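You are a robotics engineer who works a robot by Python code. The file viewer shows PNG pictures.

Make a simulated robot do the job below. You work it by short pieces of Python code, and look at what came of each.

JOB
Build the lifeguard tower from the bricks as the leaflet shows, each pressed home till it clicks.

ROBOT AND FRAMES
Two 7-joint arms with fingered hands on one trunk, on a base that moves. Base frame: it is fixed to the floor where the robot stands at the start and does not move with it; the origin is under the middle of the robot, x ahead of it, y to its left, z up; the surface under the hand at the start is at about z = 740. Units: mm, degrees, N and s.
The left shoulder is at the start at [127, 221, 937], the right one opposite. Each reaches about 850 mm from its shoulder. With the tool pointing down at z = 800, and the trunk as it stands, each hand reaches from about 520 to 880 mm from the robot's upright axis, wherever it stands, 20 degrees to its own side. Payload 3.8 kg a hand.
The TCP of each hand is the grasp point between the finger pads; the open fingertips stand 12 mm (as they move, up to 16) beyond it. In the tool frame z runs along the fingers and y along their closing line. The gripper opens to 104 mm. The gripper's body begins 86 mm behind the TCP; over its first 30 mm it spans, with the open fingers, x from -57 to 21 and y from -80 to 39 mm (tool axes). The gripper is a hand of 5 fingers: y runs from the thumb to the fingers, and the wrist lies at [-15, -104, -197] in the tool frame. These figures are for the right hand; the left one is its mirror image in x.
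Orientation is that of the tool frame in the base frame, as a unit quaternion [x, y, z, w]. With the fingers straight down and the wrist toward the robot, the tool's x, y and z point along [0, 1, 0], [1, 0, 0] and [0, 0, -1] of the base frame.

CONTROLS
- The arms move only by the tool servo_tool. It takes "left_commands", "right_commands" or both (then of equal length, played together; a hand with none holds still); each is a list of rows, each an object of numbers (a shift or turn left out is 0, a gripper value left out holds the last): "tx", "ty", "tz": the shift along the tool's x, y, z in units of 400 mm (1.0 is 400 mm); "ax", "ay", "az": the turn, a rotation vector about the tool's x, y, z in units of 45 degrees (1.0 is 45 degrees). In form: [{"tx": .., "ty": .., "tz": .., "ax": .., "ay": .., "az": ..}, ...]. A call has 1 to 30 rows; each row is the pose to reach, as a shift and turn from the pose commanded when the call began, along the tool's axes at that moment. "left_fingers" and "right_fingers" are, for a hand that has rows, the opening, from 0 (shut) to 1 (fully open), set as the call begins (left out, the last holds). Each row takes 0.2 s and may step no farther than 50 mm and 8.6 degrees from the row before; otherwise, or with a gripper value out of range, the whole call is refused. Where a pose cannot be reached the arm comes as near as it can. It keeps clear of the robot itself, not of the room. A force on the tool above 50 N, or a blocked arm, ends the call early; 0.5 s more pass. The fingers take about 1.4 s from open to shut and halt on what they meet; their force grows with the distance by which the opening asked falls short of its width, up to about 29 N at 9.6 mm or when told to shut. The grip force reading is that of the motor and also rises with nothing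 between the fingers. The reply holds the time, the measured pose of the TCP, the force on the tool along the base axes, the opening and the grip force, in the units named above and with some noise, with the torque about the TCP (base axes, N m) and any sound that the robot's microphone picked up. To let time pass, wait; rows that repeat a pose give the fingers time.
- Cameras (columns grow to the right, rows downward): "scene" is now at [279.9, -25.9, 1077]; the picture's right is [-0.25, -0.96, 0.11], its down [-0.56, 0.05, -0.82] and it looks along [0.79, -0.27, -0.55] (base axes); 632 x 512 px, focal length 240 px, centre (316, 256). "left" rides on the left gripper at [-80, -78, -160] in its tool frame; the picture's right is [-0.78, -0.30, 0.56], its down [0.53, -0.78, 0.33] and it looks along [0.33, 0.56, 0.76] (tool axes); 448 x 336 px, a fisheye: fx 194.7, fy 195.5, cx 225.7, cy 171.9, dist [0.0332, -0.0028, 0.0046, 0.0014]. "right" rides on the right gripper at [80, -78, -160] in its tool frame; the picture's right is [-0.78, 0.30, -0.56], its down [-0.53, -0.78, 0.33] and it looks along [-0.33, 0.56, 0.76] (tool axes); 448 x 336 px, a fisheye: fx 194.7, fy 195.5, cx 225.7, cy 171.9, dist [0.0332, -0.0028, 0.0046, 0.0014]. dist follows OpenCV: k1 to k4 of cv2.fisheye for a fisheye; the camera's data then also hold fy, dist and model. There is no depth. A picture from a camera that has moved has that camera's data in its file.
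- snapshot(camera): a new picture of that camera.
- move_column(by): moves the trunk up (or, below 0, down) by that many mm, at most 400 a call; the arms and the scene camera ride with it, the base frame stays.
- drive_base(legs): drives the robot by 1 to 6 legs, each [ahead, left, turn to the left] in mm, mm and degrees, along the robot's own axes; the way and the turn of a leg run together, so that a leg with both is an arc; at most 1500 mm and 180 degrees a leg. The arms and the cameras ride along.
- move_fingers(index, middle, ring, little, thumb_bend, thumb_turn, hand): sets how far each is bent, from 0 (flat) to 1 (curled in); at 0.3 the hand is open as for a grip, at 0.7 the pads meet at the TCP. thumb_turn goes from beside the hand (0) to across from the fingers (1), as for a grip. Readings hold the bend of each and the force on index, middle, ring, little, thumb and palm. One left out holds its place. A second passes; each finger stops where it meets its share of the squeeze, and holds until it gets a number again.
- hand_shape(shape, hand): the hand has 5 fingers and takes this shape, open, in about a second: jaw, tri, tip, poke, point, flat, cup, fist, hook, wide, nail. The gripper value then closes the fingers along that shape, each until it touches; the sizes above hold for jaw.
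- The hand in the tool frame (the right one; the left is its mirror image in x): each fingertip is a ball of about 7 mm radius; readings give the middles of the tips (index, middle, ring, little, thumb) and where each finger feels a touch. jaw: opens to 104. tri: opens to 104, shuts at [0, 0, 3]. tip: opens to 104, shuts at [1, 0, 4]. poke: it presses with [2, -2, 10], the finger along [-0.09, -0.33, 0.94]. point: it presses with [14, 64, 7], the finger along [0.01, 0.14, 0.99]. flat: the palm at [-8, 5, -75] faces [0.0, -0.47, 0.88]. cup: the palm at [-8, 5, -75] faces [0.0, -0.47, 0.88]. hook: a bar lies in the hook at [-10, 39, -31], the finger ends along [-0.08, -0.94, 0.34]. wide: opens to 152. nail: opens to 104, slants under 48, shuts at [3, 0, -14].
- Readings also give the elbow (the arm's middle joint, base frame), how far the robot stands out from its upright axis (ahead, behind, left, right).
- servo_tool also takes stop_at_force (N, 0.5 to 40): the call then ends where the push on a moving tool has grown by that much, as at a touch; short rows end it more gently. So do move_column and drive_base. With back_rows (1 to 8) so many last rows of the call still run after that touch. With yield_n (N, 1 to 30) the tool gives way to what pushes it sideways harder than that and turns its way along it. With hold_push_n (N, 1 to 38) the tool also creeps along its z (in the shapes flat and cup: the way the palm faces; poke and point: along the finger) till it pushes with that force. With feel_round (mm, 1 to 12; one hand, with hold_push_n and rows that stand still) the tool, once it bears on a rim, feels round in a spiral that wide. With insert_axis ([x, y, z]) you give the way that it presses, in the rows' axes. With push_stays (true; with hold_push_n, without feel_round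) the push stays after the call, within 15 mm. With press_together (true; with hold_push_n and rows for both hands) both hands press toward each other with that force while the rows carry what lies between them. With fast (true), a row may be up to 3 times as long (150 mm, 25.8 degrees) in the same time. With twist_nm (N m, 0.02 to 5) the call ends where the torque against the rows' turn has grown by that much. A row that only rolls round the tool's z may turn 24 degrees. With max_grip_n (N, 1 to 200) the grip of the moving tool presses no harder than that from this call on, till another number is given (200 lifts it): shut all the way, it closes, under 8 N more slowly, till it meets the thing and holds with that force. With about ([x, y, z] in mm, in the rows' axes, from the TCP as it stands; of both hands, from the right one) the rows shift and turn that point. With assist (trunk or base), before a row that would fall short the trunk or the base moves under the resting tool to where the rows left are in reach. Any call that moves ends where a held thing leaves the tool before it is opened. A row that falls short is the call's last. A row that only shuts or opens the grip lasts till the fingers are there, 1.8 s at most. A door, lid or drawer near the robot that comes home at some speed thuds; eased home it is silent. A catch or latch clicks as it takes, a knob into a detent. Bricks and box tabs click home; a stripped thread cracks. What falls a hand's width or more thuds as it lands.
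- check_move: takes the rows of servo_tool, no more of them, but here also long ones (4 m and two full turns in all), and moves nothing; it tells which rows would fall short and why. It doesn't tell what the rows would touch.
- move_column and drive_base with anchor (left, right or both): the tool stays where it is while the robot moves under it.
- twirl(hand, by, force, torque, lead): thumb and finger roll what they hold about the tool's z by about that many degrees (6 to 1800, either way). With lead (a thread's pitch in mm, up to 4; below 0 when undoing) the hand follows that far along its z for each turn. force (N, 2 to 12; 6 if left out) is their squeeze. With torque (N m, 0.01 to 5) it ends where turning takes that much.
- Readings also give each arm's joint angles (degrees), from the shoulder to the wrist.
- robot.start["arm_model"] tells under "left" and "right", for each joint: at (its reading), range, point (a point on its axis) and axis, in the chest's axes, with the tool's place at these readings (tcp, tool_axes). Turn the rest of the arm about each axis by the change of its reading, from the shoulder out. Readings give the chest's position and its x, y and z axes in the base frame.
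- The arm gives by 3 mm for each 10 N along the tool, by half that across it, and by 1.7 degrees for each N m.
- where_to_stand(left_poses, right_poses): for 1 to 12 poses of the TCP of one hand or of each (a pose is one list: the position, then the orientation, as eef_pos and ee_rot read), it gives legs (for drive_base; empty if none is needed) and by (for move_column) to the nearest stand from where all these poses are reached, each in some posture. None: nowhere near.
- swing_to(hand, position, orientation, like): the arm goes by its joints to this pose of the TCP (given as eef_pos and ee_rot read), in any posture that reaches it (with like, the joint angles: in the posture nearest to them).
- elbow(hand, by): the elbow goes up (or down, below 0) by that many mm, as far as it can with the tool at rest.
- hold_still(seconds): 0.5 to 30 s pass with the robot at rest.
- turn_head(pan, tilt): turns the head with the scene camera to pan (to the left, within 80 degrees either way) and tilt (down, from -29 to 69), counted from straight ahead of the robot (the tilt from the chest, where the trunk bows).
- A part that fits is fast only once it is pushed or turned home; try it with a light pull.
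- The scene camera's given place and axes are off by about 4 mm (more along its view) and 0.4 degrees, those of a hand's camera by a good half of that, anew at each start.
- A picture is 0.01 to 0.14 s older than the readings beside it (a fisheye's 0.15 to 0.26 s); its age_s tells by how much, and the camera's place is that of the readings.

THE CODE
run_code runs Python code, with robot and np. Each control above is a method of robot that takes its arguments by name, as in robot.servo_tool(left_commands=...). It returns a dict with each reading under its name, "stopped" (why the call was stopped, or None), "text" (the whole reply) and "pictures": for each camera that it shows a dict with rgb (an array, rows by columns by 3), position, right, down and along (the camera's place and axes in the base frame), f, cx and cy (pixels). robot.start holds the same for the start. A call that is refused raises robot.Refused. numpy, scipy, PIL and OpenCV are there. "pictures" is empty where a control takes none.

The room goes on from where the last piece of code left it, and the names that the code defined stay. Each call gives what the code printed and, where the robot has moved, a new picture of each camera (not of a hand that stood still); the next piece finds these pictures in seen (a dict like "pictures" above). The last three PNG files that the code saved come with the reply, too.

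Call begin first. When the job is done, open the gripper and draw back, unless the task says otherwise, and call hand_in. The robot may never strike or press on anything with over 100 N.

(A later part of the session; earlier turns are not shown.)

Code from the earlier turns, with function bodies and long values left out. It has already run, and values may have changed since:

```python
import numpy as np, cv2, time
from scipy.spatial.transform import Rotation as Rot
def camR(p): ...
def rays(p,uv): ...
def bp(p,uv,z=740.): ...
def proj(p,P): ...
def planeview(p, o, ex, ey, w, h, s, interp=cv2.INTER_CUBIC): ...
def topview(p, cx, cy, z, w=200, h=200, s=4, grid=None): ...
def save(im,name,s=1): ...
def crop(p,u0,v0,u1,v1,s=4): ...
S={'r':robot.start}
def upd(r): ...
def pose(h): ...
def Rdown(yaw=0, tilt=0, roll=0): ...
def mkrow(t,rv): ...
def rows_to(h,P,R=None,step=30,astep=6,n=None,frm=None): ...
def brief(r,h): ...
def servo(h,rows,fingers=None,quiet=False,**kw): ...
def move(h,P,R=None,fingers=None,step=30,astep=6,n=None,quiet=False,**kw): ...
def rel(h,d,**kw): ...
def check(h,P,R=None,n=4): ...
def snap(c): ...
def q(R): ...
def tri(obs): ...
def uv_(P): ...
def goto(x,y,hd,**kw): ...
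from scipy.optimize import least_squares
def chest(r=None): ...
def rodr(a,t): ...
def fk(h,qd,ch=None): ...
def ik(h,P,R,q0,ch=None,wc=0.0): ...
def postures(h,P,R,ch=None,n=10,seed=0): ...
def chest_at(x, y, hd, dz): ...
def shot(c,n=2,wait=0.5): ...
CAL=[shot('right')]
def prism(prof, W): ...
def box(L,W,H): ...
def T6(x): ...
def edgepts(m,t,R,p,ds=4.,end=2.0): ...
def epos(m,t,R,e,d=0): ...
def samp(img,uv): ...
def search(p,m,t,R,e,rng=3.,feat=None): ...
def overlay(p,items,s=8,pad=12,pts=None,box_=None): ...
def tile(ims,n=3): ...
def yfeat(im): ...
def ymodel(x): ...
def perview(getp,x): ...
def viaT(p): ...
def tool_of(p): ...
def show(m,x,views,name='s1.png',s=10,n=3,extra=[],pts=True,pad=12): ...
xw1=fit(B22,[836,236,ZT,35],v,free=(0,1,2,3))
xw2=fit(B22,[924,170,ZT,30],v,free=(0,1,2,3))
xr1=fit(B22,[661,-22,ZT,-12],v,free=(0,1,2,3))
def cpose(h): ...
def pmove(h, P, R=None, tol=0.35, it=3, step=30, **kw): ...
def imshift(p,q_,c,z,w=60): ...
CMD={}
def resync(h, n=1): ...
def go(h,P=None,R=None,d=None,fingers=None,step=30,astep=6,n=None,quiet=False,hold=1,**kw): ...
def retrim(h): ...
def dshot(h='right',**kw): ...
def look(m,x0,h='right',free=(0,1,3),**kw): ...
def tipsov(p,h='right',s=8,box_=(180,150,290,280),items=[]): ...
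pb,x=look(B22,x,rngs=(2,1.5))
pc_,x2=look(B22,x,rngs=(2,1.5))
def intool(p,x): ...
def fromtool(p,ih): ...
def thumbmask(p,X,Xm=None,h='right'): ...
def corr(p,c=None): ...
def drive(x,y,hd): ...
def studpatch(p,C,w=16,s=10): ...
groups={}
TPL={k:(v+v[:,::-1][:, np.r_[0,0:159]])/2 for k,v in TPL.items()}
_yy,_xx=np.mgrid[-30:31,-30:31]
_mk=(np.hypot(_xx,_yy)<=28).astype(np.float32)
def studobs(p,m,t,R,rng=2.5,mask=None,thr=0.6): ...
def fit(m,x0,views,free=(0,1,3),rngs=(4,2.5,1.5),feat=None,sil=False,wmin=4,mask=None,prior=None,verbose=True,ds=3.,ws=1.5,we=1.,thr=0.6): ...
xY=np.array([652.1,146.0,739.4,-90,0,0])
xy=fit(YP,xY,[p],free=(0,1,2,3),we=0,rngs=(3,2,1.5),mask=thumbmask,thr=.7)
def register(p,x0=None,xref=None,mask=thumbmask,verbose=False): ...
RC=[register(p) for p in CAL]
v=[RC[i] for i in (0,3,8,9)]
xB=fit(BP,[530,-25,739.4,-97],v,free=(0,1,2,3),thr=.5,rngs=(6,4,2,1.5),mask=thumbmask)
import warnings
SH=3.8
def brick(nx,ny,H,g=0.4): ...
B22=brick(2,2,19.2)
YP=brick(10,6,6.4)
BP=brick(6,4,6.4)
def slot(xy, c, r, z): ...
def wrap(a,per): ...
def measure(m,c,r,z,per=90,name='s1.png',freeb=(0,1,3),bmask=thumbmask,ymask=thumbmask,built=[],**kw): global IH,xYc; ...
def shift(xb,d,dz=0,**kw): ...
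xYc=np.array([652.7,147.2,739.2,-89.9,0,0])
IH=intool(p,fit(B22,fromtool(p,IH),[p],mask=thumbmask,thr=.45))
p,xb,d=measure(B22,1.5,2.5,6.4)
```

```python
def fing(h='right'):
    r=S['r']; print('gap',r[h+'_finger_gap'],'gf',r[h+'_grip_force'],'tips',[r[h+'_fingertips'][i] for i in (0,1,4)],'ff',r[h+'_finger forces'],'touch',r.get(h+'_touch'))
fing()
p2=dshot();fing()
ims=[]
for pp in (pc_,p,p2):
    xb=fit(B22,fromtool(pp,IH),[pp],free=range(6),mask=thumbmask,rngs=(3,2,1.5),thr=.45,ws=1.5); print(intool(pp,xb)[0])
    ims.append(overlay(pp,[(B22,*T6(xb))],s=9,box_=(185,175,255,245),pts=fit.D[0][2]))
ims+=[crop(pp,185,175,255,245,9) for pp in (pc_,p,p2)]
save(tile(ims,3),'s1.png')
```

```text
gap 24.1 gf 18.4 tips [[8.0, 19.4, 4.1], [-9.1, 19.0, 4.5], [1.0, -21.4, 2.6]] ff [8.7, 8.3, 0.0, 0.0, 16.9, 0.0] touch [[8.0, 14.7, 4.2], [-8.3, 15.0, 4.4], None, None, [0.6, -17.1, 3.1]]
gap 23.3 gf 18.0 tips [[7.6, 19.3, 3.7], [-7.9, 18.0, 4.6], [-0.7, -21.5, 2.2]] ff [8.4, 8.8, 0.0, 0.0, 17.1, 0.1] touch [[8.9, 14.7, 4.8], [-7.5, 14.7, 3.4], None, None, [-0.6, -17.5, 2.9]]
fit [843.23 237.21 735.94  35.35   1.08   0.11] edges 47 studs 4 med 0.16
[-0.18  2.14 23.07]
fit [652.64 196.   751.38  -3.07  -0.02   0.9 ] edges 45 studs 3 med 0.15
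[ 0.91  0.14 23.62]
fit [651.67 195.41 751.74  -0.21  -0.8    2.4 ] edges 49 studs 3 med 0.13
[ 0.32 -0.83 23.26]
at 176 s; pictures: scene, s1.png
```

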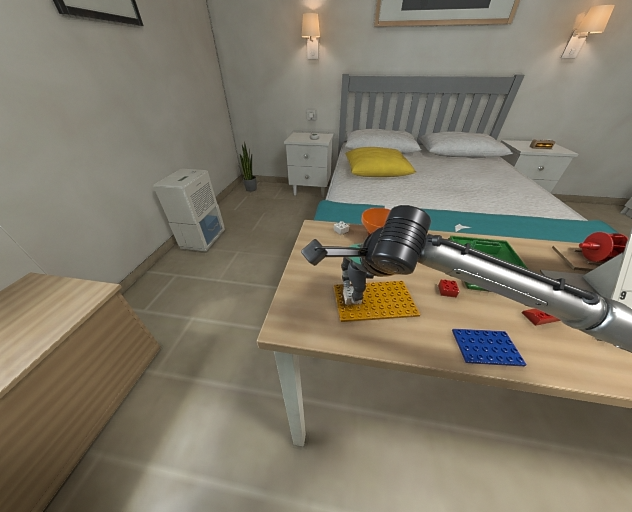

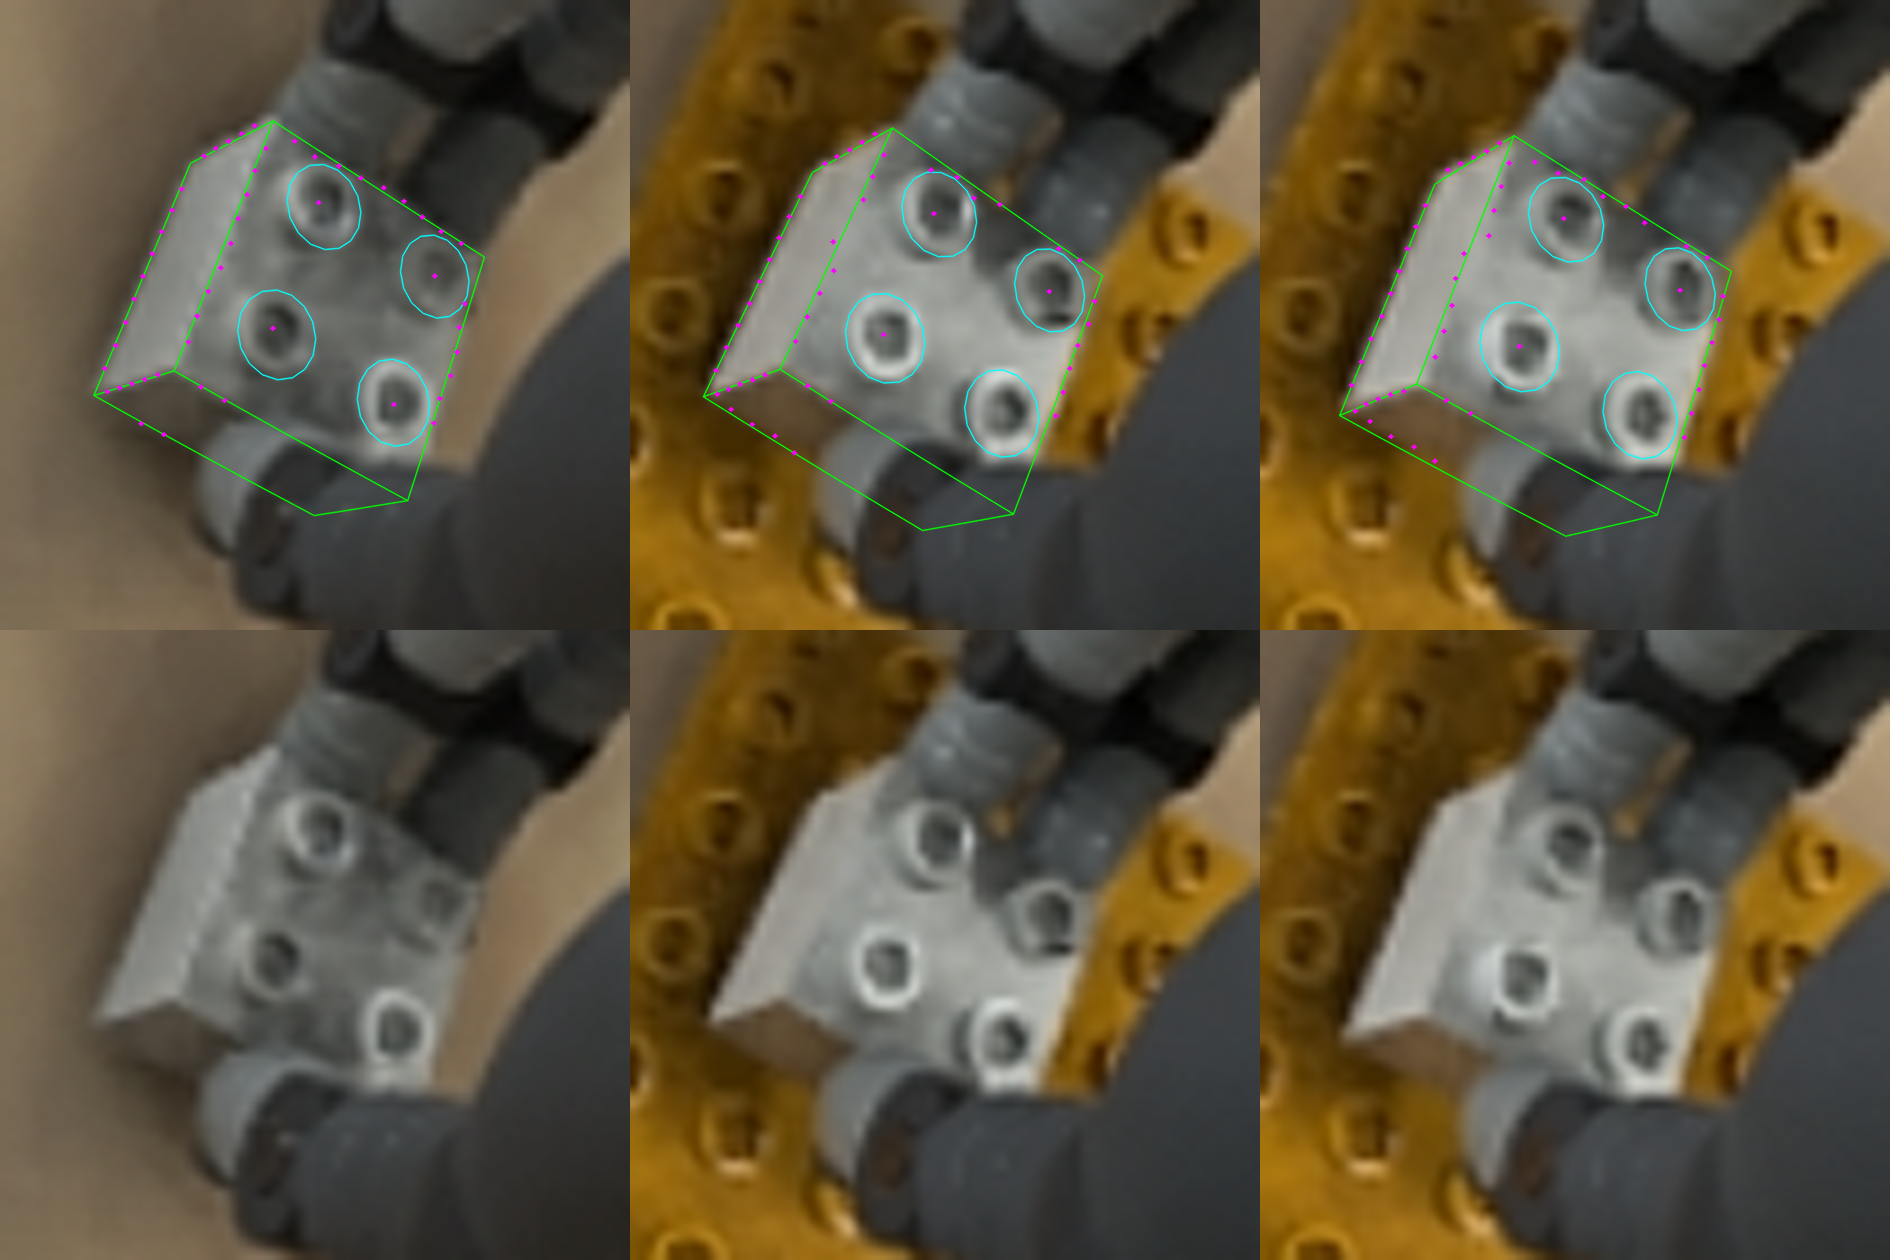

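```python
def watch(m,n=6,dt=0.5,**kw):
    for i in range(n):
        upd(robot.hold_still(seconds=dt)); pp=shot('right',n=1,wait=0)
        xb=fit(m,fromtool(pp,IH),[pp],free=(0,1,3),mask=thumbmask,rngs=(3,2,1.5),thr=.45,ws=1.5,verbose=False); ih=intool(pp,xb)
        print(S['r']['t'],ih[0],'yaw %.1f'%xb[3],end=' ');fing()
watch(B22)
r=go('right',fingers=0.0,max_grip_n=9,hold=2)
watch(B22)
```

```text
176.4 [ 1.81 -1.71 19.51] yaw -0.4 gap 23.3 gf 17.7 tips [[7.6, 19.3, 3.7], [-7.9, 18.0, 4.6], [-0.7, -21.5, 2.2]] ff [8.4, 8.8, 0.0, 0.0, 17.1, 0.0] touch [[7.8, 14.8, 4.4], [-8.5, 14.3, 3.7], None, None, [-1.0, -16.9, 2.9]]
177.0 [ 1.93 -1.84 19.51] yaw -0.5 gap 23.8 gf 17.7 tips [[7.6, 19.3, 3.7], [-7.9, 18.0, 4.6], [0.0, -20.9, 2.8]] ff [9.1, 8.9, 0.0, 0.0, 18.0, 0.0] touch [[7.1, 15.0, 4.4], [-7.6, 15.4, 4.2], None, None, [0.8, -16.7, 2.3]]
177.5 [ 1.81 -1.5  19.51] yaw -0.7 gap 24.1 gf 18.2 tips [[7.6, 19.3, 3.7], [-7.9, 18.0, 4.6], [0.0, -20.9, 2.8]] ff [9.1, 8.9, 0.1, 0.1, 18.0, 0.0] touch [[7.8, 15.3, 4.0], [-8.0, 15.1, 4.2], None, None, [0.2, -16.8, 2.4]]
178.0 [ 1.88 -1.69 19.51] yaw -0.6 gap 24.1 gf 17.9 tips [[7.6, 19.3, 3.7], [-7.9, 18.0, 4.6], [0.0, -20.9, 2.8]] ff [9.1, 8.9, 0.0, 0.0, 18.0, 0.0] touch [[7.8, 15.0, 4.1], [-8.8, 15.6, 4.3], None, None, [0.2, -17.2, 3.3]]
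178.5 [ 1.85 -1.65 19.51] yaw -0.7 gap 24.1 gf 17.7 tips [[7.6, 19.3, 3.7], [-7.9, 18.0, 4.6], [0.0, -20.9, 2.8]] ff [9.2, 9.0, 0.0, 0.1, 18.0, 0.1] touch [[7.7, 15.1, 3.8], [-7.7, 14.9, 3.8], None, None, [-0.4, -16.3, 3.3]]
179.0 [ 1.89 -1.68 19.51] yaw -0.6 gap 24.1 gf 17.9 tips [[7.6, 19.3, 3.7], [-7.9, 18.0, 4.6], [0.0, -20.9, 2.8]] ff [9.1, 8.8, 0.0, 0.0, 18.0, 0.0] touch [[8.2, 14.9, 4.7], [-7.8, 15.4, 4.2], None, None, [0.1, -16.6, 3.4]]
t=180.1 right P [651.9 193.9 774.2] yaw 0.2 z [-0.  0. -1.] F [-0.2, -1.0, -0.7] M [0.01, -0.02, -0.02] gap 26.2 gf 9.3 | stop: None | ["right joints allow a turn about the tool's z of: [130.0, -210.0]"]
180.6 [ 2.24 -2.16 19.51] yaw -0.3 gap 25.7 gf 9.3 tips [[8.9, 18.0, 3.3], [-8.2, 20.3, 3.3], [0.5, -21.2, 2.9]] ff [4.8, 4.3, 0.1, 0.0, 9.1, 0.0] touch [[9.5, 15.1, 4.6], [-8.1, 15.2, 3.8], None, None, [-1.1, -17.0, 3.4]]
181.1 [ 2.24 -2.13 19.51] yaw -0.5 gap 25.7 gf 8.7 tips [[8.9, 18.0, 3.3], [-8.2, 20.3, 3.3], [0.5, -21.2, 2.9]] ff [4.8, 4.3, 0.0, 0.0, 9.2, 0.0] touch [[9.1, 15.0, 4.2], [-8.1, 14.6, 4.2], None, None, [0.6, -17.1, 2.8]]
181.6 [ 2.25 -2.15 19.51] yaw -0.4 gap 25.7 gf 9.1 tips [[8.9, 18.0, 3.3], [-8.2, 20.3, 3.3], [0.5, -21.2, 2.9]] ff [4.8, 4.3, 0.0, 0.1, 9.1, 0.1] touch [[8.8, 15.2, 3.8], [-8.5, 14.7, 3.9], None, None, [0.5, -16.3, 2.6]]
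182.1 [ 2.23 -2.1  19.51] yaw -0.4 gap 25.7 gf 9.1 tips [[8.9, 18.0, 3.3], [-8.2, 20.3, 3.3], [0.5, -21.2, 2.9]] ff [4.8, 4.3, 0.0, 0.0, 9.1, 0.0] touch [[9.9, 15.6, 3.7], [-7.8, 15.1, 4.4], None, None, [-0.1, -17.6, 3.2]]
182.6 [ 2.25 -2.12 19.51] yaw -0.4 gap 25.7 gf 8.9 tips [[8.9, 18.0, 3.3], [-8.2, 20.3, 3.3], [0.5, -21.2, 2.9]] ff [4.8, 4.3, 0.0, 0.0, 9.0, 0.0] touch [[8.3, 15.3, 4.8], [-8.2, 14.8, 3.7], None, None, [-0.2, -17.5, 3.1]]
183.1 [ 2.26 -2.16 19.51] yaw -0.5 gap 25.7 gf 9.1 tips [[8.9, 18.0, 3.3], [-8.2, 20.3, 3.3], [0.5, -21.2, 2.9]] ff [4.8, 4.3, 0.0, 0.1, 9.1, 0.1] touch [[8.0, 14.9, 4.1], [-8.2, 14.6, 3.9], None, None, [0.8, -17.8, 2.6]]
at 183 s; pictures: scene
```

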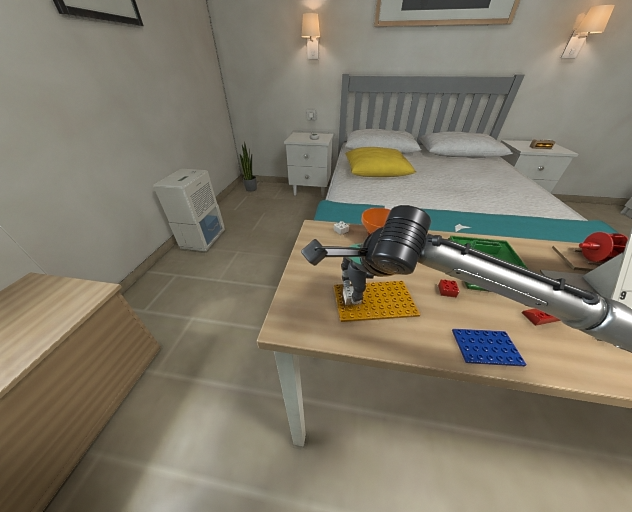

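```python
p,xb,d=measure(B22,1.5,2.5,6.4)
r=shift(xb,d,quiet=True)
p,xb,d=measure(B22,1.5,2.5,6.4)
r=shift(xb,d,quiet=True)
def sounds(r): return [l for l in r['text'].split('\n') if not (l.startswith(('left_','right_','t:','trunk travel','robot x','stands out','chest ','head pan','right joints allow','left joints allow')))]
def creep(n,step=1.,fmax=4,h='right',dirv=(0,0,-1)):
    for i in range(n):
        r=go(h,d=np.array(dirv)*step,quiet=True,hold=2); F=np.array(r.get(h+'_mean force',r[h+'_contact_force']))
        print('  z %.1f'%CMD[h][0][2],'meas %.1f'%pose(h)[0][2],'F',F,'M',r[h+'_moment'],'gap',r[h+'_finger_gap'],sounds(r))
        if F[2]>fmax or r['stopped'] or np.hypot(F[0],F[1])>6: break
    return r
r=creep(12)
p,xb,d=measure(B22,1.5,2.5,6.4)
```

```text
fit [653.25 146.68 738.39 -89.98   0.     0.  ] edges 0 studs 11 med 0.07
   studs 3 target-held [  3.06  -3.26 -10.71   0.79] tilt [-0.1   0.23] in hand [ 2.87 -2.31 19.51]
   edges 43 target-held [  2.46  -2.33 -10.71   0.34] tilt [-0.1   0.23] in hand [ 1.93 -1.72 19.51]
   both 47 target-held [  2.91  -2.72 -10.71   0.41] tilt [-0.1   0.23] in hand [ 2.33 -2.16 19.51]
fit [653.   146.46 738.07 -89.96   0.     0.  ] edges 0 studs 13 med 0.07
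   studs 3 target-held [ -0.22  -0.74 -11.02   0.71] tilt [-0.16  0.15] in hand [ 2.85 -2.27 19.51]
   edges 44 target-held [ -0.09  -0.12 -11.02   0.55] tilt [-0.16  0.15] in hand [ 2.23 -2.39 19.51]
   both 46 target-held [ -0.27  -0.29 -11.02   0.28] tilt [-0.16  0.15] in hand [ 2.41 -2.21 19.51]
  z 774.0 meas 773.7 F [-0.07 -0.01 -0.34] M [0.02, 0.0, 0.02] gap 25.8 []
  z 773.0 meas 772.8 F [-0.18 -0.38 -0.39] M [-0.01, 0.0, 0.01] gap 26.9 []
  z 772.0 meas 773.2 F [ 0.03 -0.5  -0.49] M [0.0, 0.01, -0.02] gap 26.9 []
  z 771.0 meas 772.0 F [ 0.09 -0.34  0.41] M [0.01, 0.03, 0.01] gap 26.4 []
  z 770.0 meas 771.7 F [ 0.08 -0.24  2.16] M [0.01, -0.01, -0.02] gap 26.4 []
  z 769.0 meas 771.5 F [-0.59  0.35  4.25] M [0.0, 0.0, -0.06] gap 26.7 []
fit [653.07 146.6  736.1  -89.97   0.     0.  ] edges 0 studs 13 med 0.08
   studs 3 target-held [-0.31  0.16 -7.    1.65] tilt [-0.08  0.19] in hand [ 2.37 -1.8  19.51]
   edges 45 target-held [-0.49  0.89 -7.    0.66] tilt [-0.08  0.19] in hand [ 1.63 -1.62 19.51]
   both 48 target-held [-0.43  0.75 -7.    0.49] tilt [-0.08  0.19] in hand [ 1.77 -1.68 19.51]
at 190 s; pictures: scene, right, s1.png
```

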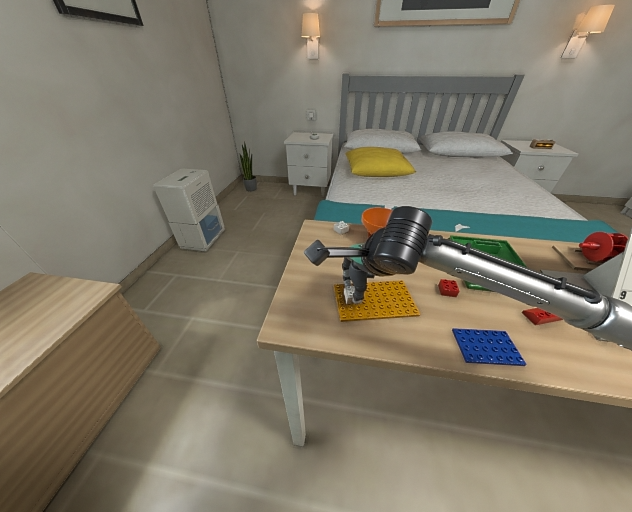

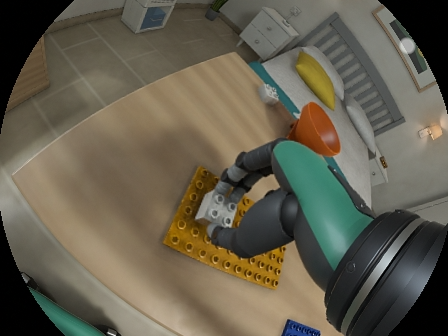

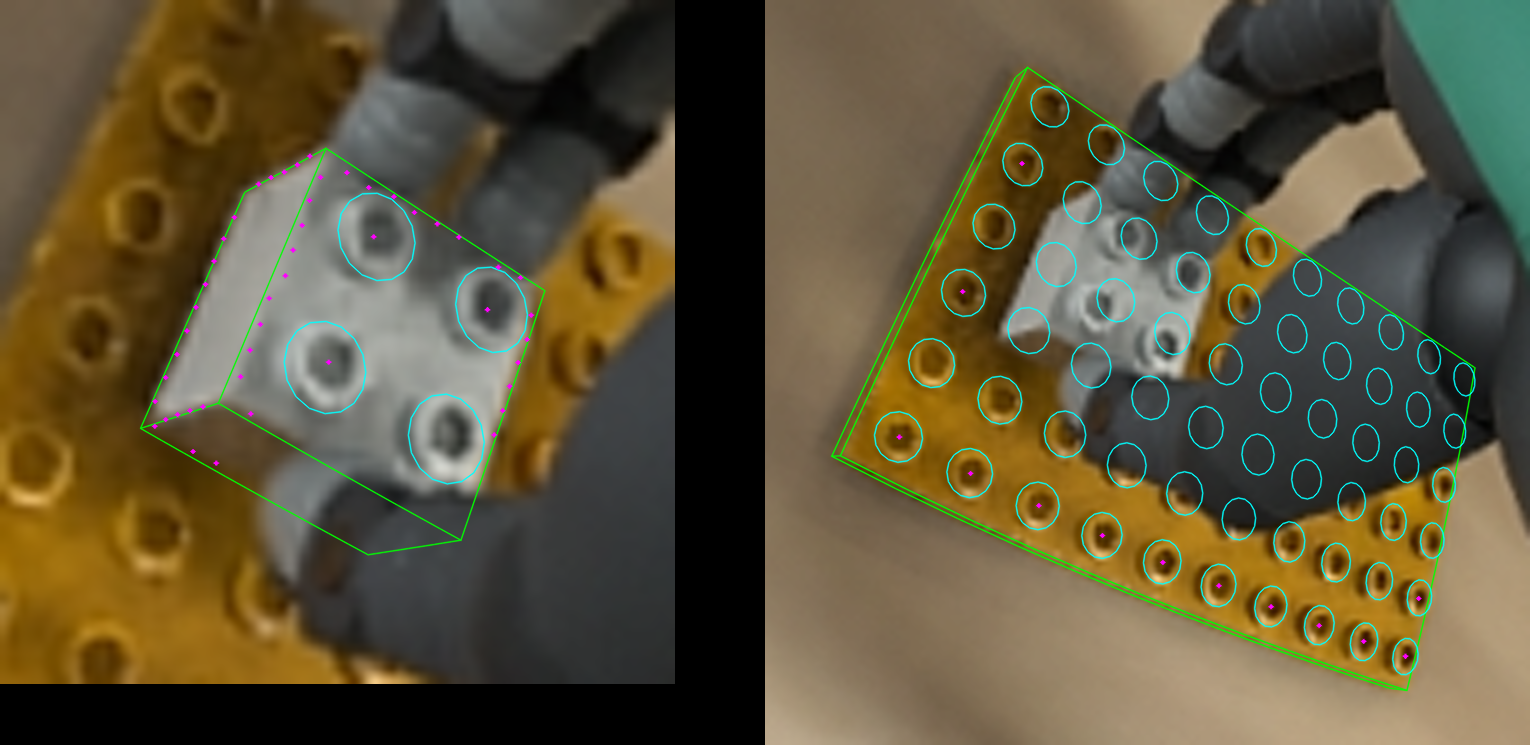

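```python
def refit_contact(m,p,xb,c,r,z,gap=4.0,per=90,bmask=thumbmask,**kw):
    global IH
    tg=slot(xYc,c,r,z); o=corr(p)['position']; top=m['V'][:,2].max()
    x0=np.array(xb); C=x0[:3]+[0,0,top]; C2=o+(C-o)*(tg[2]+gap+top-o[2])/(C[2]-o[2]); x0[:3]=C2-[0,0,top]
    for lab,k in (('studs',dict(we=0)),('edges',dict(ws=0)),('both',dict(ws=2.5))):
        x=fit(m,x0,[p],mask=bmask,rngs=(2,1.5),verbose=False,thr=.45,**k,**kw); print('  ',lab,'target-held',np.r_[tg[:3]-x[:3],wrap(tg[3]-x[3],per)],intool(p,x)[0])
    IH=intool(p,x); return x,np.r_[tg[:3]-x[:3],wrap(tg[3]-x[3],per)]
xb,d=refit_contact(B22,p,xb,1.5,2.5,6.4)
r=go('right',d=[0,0,4],quiet=True)
p,xb,d=measure(B22,1.5,2.5,6.4)
r=shift(xb,d,quiet=True)
p,xb,d=measure(B22,1.5,2.5,6.4)
r=creep(10)
p,xb,d=measure(B22,1.5,2.5,6.4)
```

```text
studs target-held [-1.85  1.75 -4.    1.13] [ 0.74 -0.28 22.5 ]
   edges target-held [-2.1   2.12 -4.    0.13] [ 0.37 -0.03 22.5 ]
   both target-held [-1.97  2.03 -4.    0.23] [ 0.46 -0.16 22.5 ]
fit [652.98 146.25 738.05 -90.08   0.     0.  ] edges 0 studs 11 med 0.04
   studs 4 target-held [-1.7   1.43 -6.05 -0.82] tilt [-0.2   0.35] in hand [ 0.76 -0.37 22.5 ]
   edges 49 target-held [-1.82  1.86 -6.05 -0.8 ] tilt [-0.2   0.35] in hand [ 0.33 -0.25 22.5 ]
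   both 53 target-held [-1.75  1.69 -6.05 -0.76] tilt [-0.2   0.35] in hand [ 0.5  -0.32 22.5 ]
fit [652.49 145.8  738.02 -90.03   0.     0.  ] edges 0 studs 12 med 0.06
   studs 4 target-held [-0.5  -0.7  -6.08 -0.12] tilt [-0.15  0.33] in hand [ 0.73 -0.35 22.5 ]
   edges 47 target-held [-0.79 -0.21 -6.08 -0.33] tilt [-0.15  0.33] in hand [ 0.24 -0.06 22.5 ]
   both 52 target-held [-0.58 -0.43 -6.08 -0.13] tilt [-0.15  0.33] in hand [ 0.45 -0.27 22.5 ]
  z 772.0 meas 773.1 F [-0.28 -0.06  0.26] M [0.03, -0.01, -0.01] gap 26.4 []
  z 771.0 meas 771.6 F [ 0.71 -0.29  1.05] M [-0.02, -0.04, -0.01] gap 26.4 []
  z 770.0 meas 771.3 F [-0.21 -0.36  2.77] M [-0.01, -0.02, 0.0] gap 26.2 []
  z 769.0 meas 771.1 F [-0.66 -0.34  4.33] M [-0.02, 0.0, 0.02] gap 26.4 []
fit [652.48 145.69 736.05 -90.02   0.     0.  ] edges 0 studs 12 med 0.05
   studs 3 target-held [-0.97 -1.43 -4.05  0.53] tilt [-0.17  0.17] in hand [ 1.36  0.03 22.51]
   edges 45 target-held [-0.99 -0.84 -4.05  1.06] tilt [-0.17  0.17] in hand [ 0.76  0.05 22.5 ]
   both 49 target-held [-1.15 -0.92 -4.05  0.64] tilt [-0.17  0.17] in hand [ 0.85  0.21 22.5 ]
at 196 s; pictures: scene, s1.png
```

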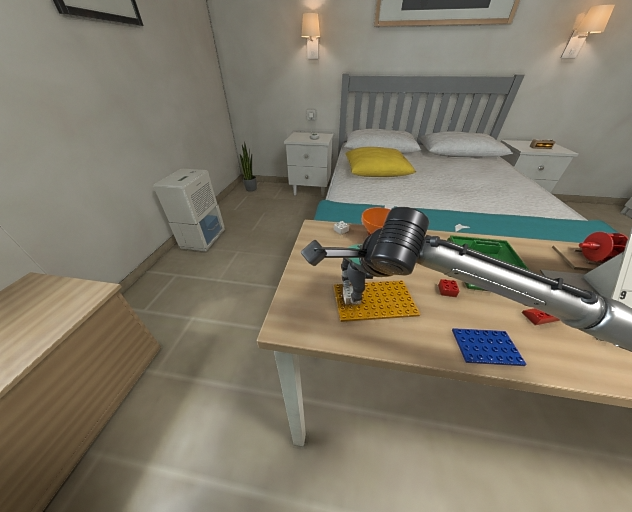

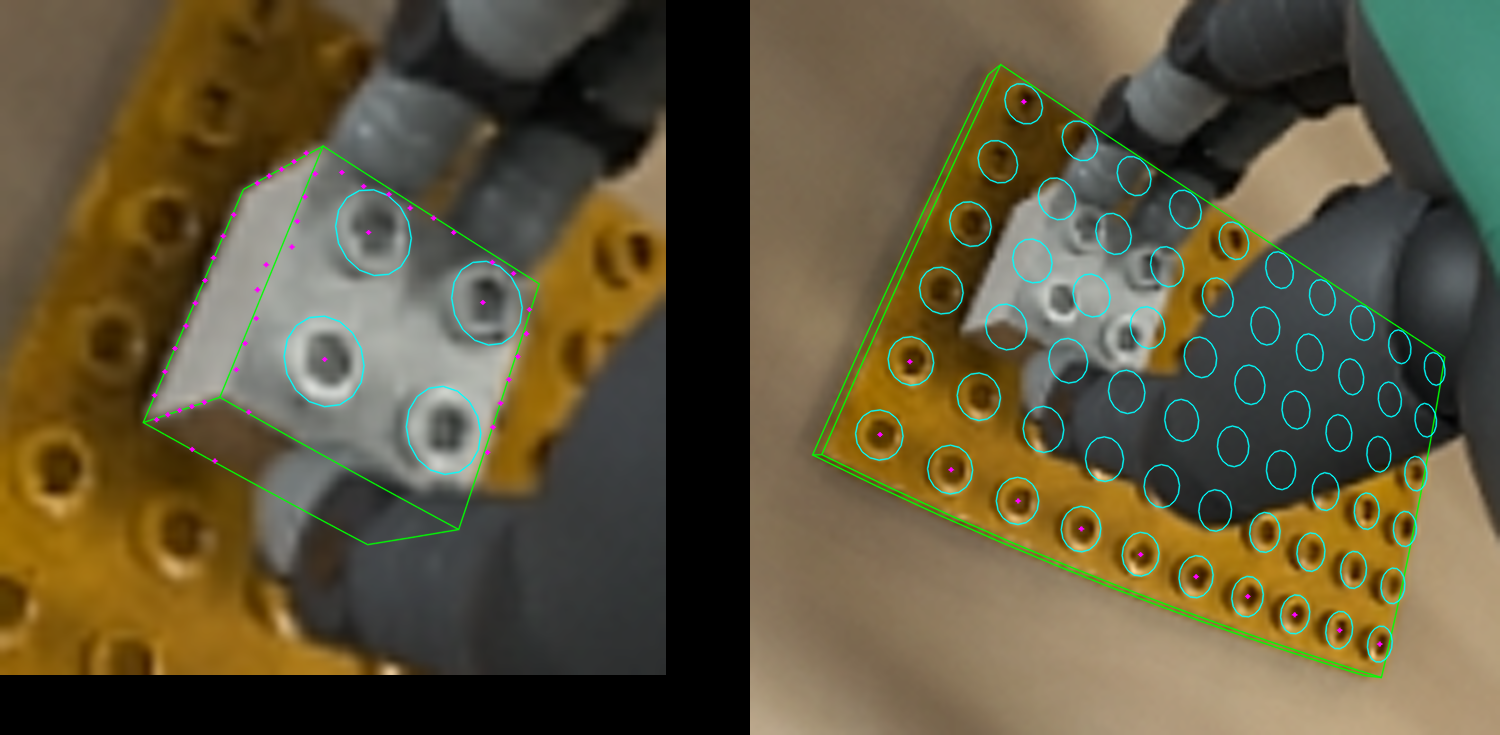

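```python
r=go('right',d=[0,0,3.3],quiet=True)
for i in range(4):
    p,xb,d=measure(B22,1.5,2.5,6.4)
    if np.hypot(d[0],d[1])<0.35 and abs(d[3])<0.7: break
    r=shift(xb,d*[.8,.8,0,.8],quiet=True)
r=creep(10,fmax=5)
p,xb,d=measure(B22,1.5,2.5,6.4)
```

```text
fit [652.33 146.43 738.24 -89.96   0.     0.  ] edges 0 studs 11 med 0.04
   studs 3 target-held [-1.09 -0.63 -5.16  0.12] tilt [-0.13  0.24] in hand [ 1.28 -0.02 22.51]
   edges 46 target-held [-1.24  0.06 -5.16 -0.62] tilt [-0.13  0.24] in hand [ 0.59  0.13 22.5 ]
   both 49 target-held [-1.33  0.02 -5.16 -0.74] tilt [-0.13  0.24] in hand [ 0.63  0.22 22.5 ]
fit [653.   146.23 738.53 -89.98   0.     0.  ] edges 0 studs 12 med 0.08
   studs 3 target-held [ 0.68 -0.94 -4.87  0.41] tilt [-0.07  0.26] in hand [ 1.35 -0.03 22.51]
   edges 46 target-held [ 0.56 -0.22 -4.87 -0.19] tilt [-0.07  0.26] in hand [ 0.63  0.09 22.5 ]
   both 49 target-held [ 0.41 -0.23 -4.87 -0.38] tilt [-0.07  0.26] in hand [ 0.65  0.25 22.5 ]
fit [653.   146.47 738.05 -89.97   0.     0.  ] edges 0 studs 11 med 0.04
   studs 3 target-held [ 0.19 -0.48 -5.35  0.14] tilt [-0.13  0.28] in hand [ 1.33  0.12 22.51]
   edges 44 target-held [ 0.24 -0.01 -5.35  0.94] tilt [-0.13  0.28] in hand [ 0.86  0.08 22.5 ]
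   both 48 target-held [ 0.08 -0.1  -5.35  0.45] tilt [-0.13  0.28] in hand [ 0.96  0.24 22.5 ]
  z 771.3 meas 773.7 F [ 0.03 -0.45 -0.43] M [0.01, 0.01, 0.01] gap 26.8 []
  z 770.3 meas 772.1 F [0.4  0.05 0.48] M [0.03, 0.0, 0.04] gap 26.8 []
  z 769.3 meas 771.7 F [ 1.02 -0.35  1.93] M [0.03, -0.05, 0.05] gap 26.8 []
  z 768.3 meas 771.6 F [0.26 0.18 2.97] M [0.01, -0.01, 0.05] gap 26.7 []
  z 767.3 meas 770.4 F [-0.8  -0.22  4.76] M [-0.01, 0.02, 0.04] gap 26.4 []
  z 766.3 meas 770.1 F [-0.57 -0.84  6.65] M [-0.01, -0.03, 0.05] gap 26.4 []
fit [652.18 146.78 735.26 -90.15   0.     0.  ] edges 0 studs 13 med 0.10
   studs 3 target-held [-0.39  0.44 -2.14  1.3 ] tilt [-0.13  0.2 ] in hand [ 0.73  0.01 22.5 ]
   edges 47 target-held [-0.39  0.96 -2.14  0.78] tilt [-0.13  0.2 ] in hand [ 0.2   0.02 22.5 ]
   both 49 target-held [-0.38  0.73 -2.14  0.57] tilt [-0.13  0.2 ] in hand [ 0.44  0.   22.5 ]
at 204 s; pictures: scene, s1.png
```

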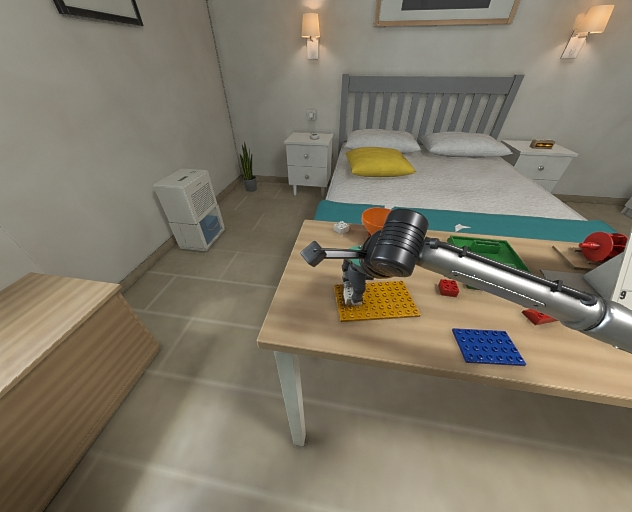

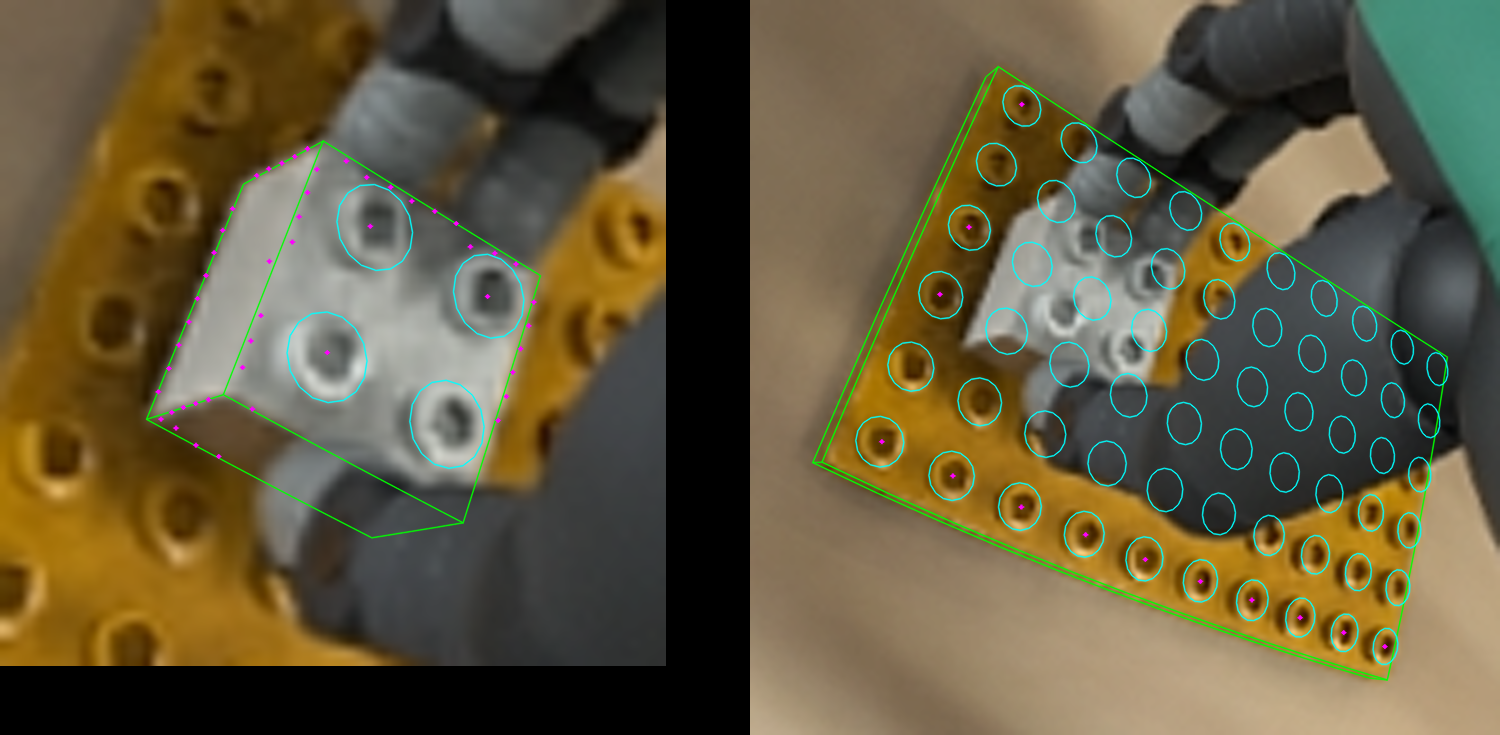

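```python
r=go('right',fingers=0.0,max_grip_n=16,hold=2)
r=creep(10,fmax=18)
p,xb,d=measure(B22,1.5,2.5,6.4)
fing()
```

```text
t=204.8 right P [653.2 193.4 769.2] yaw -1.1 z [-0.  0. -1.] F [-0.6, -0.2, 6.7] M [0.02, 0.02, 0.07] gap 27.1 gf 15.7 | stop: None | ["right joints allow a turn about the tool's z of: [120.0, -210.0]"]
  z 765.3 meas 768.8 F [-1.81 -0.81  8.34] M [0.04, 0.05, 0.04] gap 27.1 []
  z 764.3 meas 768.9 F [-2.03 -0.12  7.76] M [-0.02, 0.03, 0.05] gap 27.1 []
  z 763.3 meas 768.7 F [-0.65  0.02  9.86] M [0.0, 0.01, 0.05] gap 27.3 []
  z 762.3 meas 768.5 F [-0.48  0.7  11.5 ] M [0.02, 0.02, 0.03] gap 27.3 []
  z 761.3 meas 768.4 F [-0.44 -0.45 11.32] M [-0.02, 0.04, 0.05] gap 27.3 []
  z 760.3 meas 766.9 F [-0.31  0.02 11.59] M [0.03, 0.02, 0.02] gap 27.3 []
  z 759.3 meas 766.8 F [-0.81  0.59 10.98] M [0.04, 0.0, 0.05] gap 27.3 []
  z 758.3 meas 766.2 F [-1.24  0.3  11.96] M [-0.01, 0.04, 0.02] gap 27.4 []
  z 757.3 meas 765.8 F [-3.13 -0.22 14.17] M [0.0, 0.05, 0.04] gap 27.3 []
  z 756.3 meas 765.7 F [-2.4  -1.2  14.15] M [-0.02, 0.03, 0.04] gap 27.3 ['heard: click']
fit [651.82 146.06 729.29 -90.29   0.     0.  ] edges 0 studs 12 med 0.10
   studs 3 target-held [-0.99  0.75  1.89  0.09] tilt [-0.   -0.12] in hand [-0.36  0.27 22.5 ]
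   edges 40 target-held [-1.04  1.07  1.89 -0.05] tilt [-0.   -0.12] in hand [-0.67  0.33 22.5 ]
   both 46 target-held [-0.99  0.92  1.89  0.07] tilt [-0.   -0.12] in hand [-0.52  0.27 22.5 ]
gap 25.6 gf 15.8 tips [[8.5, 18.2, 3.8], [-9.1, 18.9, 2.9], [-1.3, -21.4, 2.7]] ff [8.4, 7.2, 0.0, 0.1, 17.4, 0.1] touch [[7.9, 14.2, 3.5], [-8.3, 13.9, 3.3], None, None, [-1.2, -16.9, 3.1]]
at 212 s; pictures: scene, right, s1.png
```

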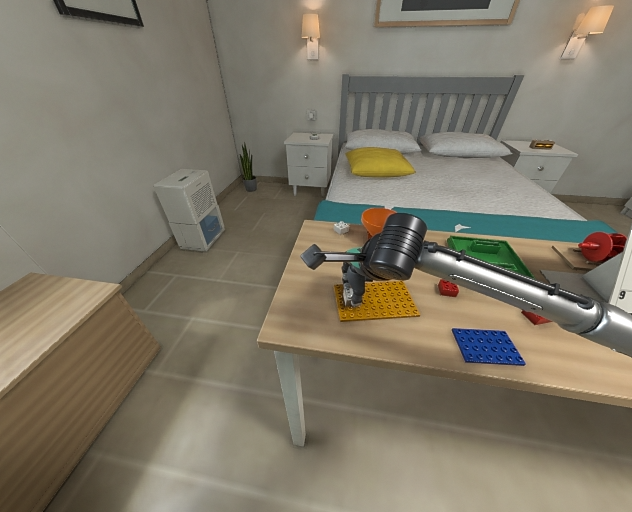

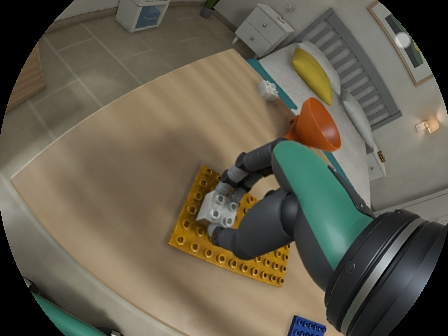

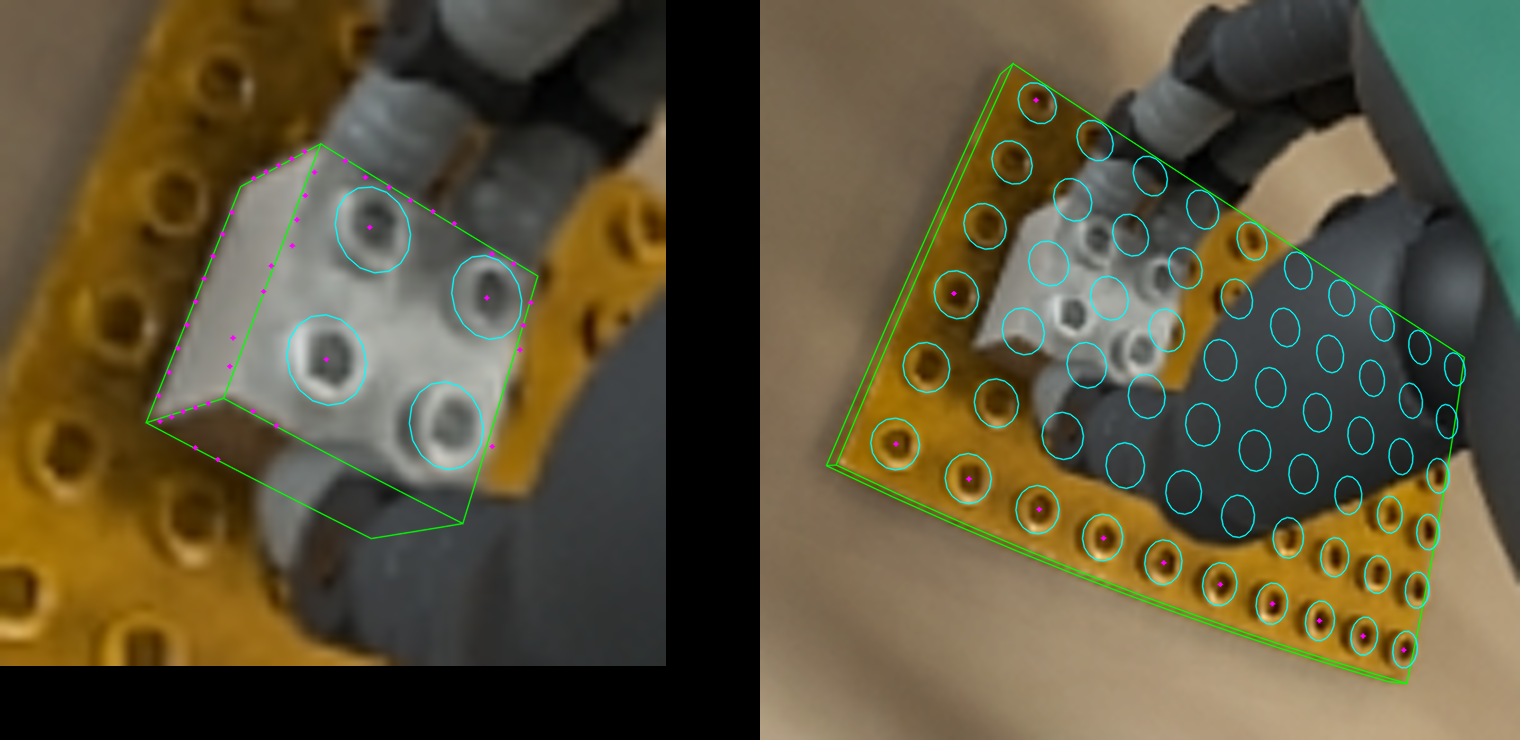

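```python
def unload(h='right',target=2.0):
    for i in range(8):
        F=np.array(S['r'].get(h+'_mean force',S['r'][h+'_contact_force']))
        if F[2]<target+1: break
        go(h,d=[0,0,min(5,(F[2]-target)*0.45)],quiet=True,hold=2)
    print('unloaded',F,sounds(S['r']))
unload()
r=go('right',fingers=0.5,hold=2)
r=go('right',d=[0,0,45],step=12)
BUILT=[(B22,1.5,2.5,6.4,0)]
def items(xy,built=None):
    return [(YP,*T6(xy))]+[(m,*T6(slot(xy,c,r,z)+[0,0,0,a])) for m,c,r,z,a in (BUILT if built is None else built)]
def inspect(part,poses,name='s1.png',**kw):
    global xYc
    m,c,r_,z,a=part; vs=[]
    for P,R in poses:
        go('right',P,R,quiet=True); pp=dshot()
        if not vs:
            x0=np.array(xYc);x0[2]=739; xYc=fit(YP,x0,[pp],free=(0,1,2,3),we=0,rngs=(4,3,1.5),mask=thumbmask,thr=.7)
        vs.append(register(pp,xref=xYc))
    tg=slot(xYc,c,r_,z)+[0,0,0,a]
    for lab,k in (('studs',dict(we=0)),('edges',dict(ws=0,sil=True))):
        x=fit(m,tg,vs,free=(0,1,2,3),mask=thumbmask,thr=.45,rngs=(2.5,1.5),**k,**kw);print('  ',lab,'off',x[:4]-tg)
    save(tile([overlay(v,[(m,*T6(tg))],s=int(min(10,800/(np.ptp(m['V'],axis=0).max()*1.3+50))),pad=22) for v in vs],len(vs)),name); return vs
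vs=inspect(BUILT[0],[([700,110,810],Rdown(0)),([590,130,800],Rdown(0)),([720,250,815],Rdown(40))])
```

```text
unloaded [ 0.49 -0.02  2.47] []
t=216.6 right P [652.3 193.1 765.5] yaw -1.1 z [-0.  0. -1.] F [-0.2, 0.0, 0.0] M [0.0, 0.01, 0.02] gap 52.2 gf 0.0 | stop: None | ["right joints allow a turn about the tool's z of: [120.0, -210.0]"]
t=218.0 right P [652.5 192.7 810.6] yaw -1.1 z [-0.  0. -1.] F [0.0, -0.2, -0.6] M [-0.01, 0.02, 0.0] gap 52.6 gf 0.0 | stop: None | ["right joints allow a turn about the tool's z of: [130.0, -200.0]"]
fit [651.67 146.11 738.95 -90.24   0.     0.  ] edges 0 studs 51 med 0.08
fit [652.12 194.02 745.02 -90.57   0.     0.  ] edges 0 studs 12 med 0.10
   studs off [ 0.25 -0.09 -0.33 -0.34]
fit [652.24 193.93 745.56 -90.45   0.     0.  ] edges 137 studs 0 med 0.11
   edges off [ 0.38 -0.17  0.21 -0.21]
at 224 s; pictures: scene, right
```

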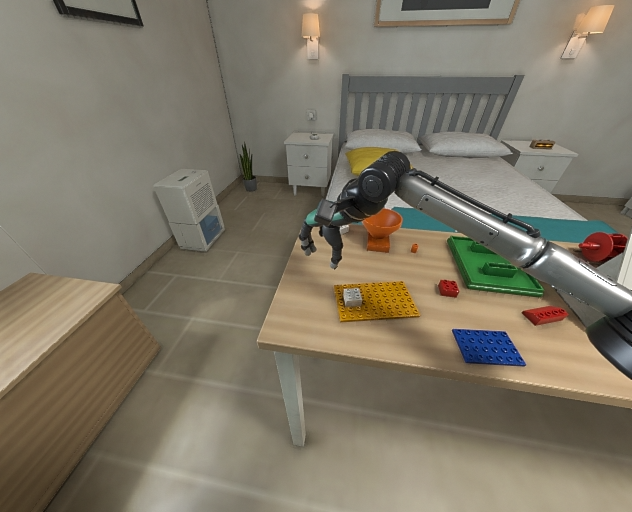

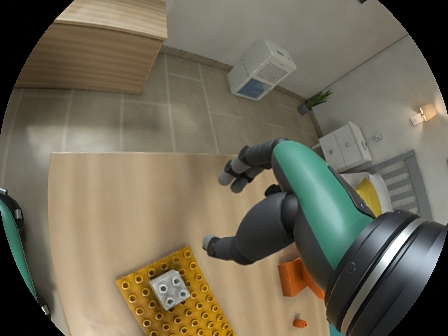

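```python
r=go('right',[700,200,870],Rdown(20))
r=drive(195,340,-10)
Rg=Rdown(30.4,0,-12);print(Rg[:,2])
print(check('right',[926.3,171.7,758],Rg))
r=go('right',[900,190,860],Rg,fingers=0.44)
r=go('right',[926.3,171.7,835],Rg);print(r['right_joint angles'],r['right_elbow'])
r=upd(robot.turn_head(pan=-25,tilt=25))
pa,x=look(B22,[926.3,171.7,739,30.4],mask=thumbmask,thr=.45)
ps=shot('scene');c=proj(ps,[900,130,800])[0].astype(int)
save(tile([crop(ps,c[0]-70,c[1]-70,c[0]+70,c[1]+50,6),overlay(pa,[(B22,*T6(x))],s=4,box_=(130,140,330,330))],2),'a1.png')
```

```text
t=225.6 right P [701.5 200.3 867.4] yaw 19.6 z [ 0.  0. -1.] F [0.6, 0.5, -0.2] M [0.0, 0.01, -0.02] gap 52.6 gf 0.1 | stop: None | ["right joints allow a turn about the tool's z of: [140.0, -110.0]"]
drive None [193.6, 338.8, -9.9] []
[ 0.11 -0.18 -0.98]
every row is in reach
right fingertips at the last pose, as now bent (base frame): [[950.0, 196.0, 751.0], [959.0, 182.0, 755.0], [926.0, 158.0, 817.0], [930.0, 149.0, 825.0], [897.0, 155.0, 754.0]]
t=229.6 right P [900.6 192.7 860.2] yaw 30.5 z [ 0.1  -0.18 -0.98] F [-0.1, -0.1, -0.2] M [-0.01, 0.0, 0.03] gap 44.8 gf 0.1 | stop: None | ["right joints allow a turn about the tool's z of: [100.0, -40.0]"]
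t=230.5 right P [926.6 172.4 833.3] yaw 30.4 z [ 0.1  -0.18 -0.98] F [0.2, 0.0, 0.0] M [-0.04, 0.0, 0.0] gap 44.8 gf 0.1 | stop: None | ["right joints allow a turn about the tool's z of: [90.0, -30.0]"]
[100.4, 14.5, -67.2, 57.8, 61.9, -65.3, -4.1] [528.5, 10.6, 966.1]
fit [926.29 170.05 739.    30.82   0.     0.  ] edges 63 studs 4 med 0.09
at 233 s; pictures: scene, right, left, a1.png
```

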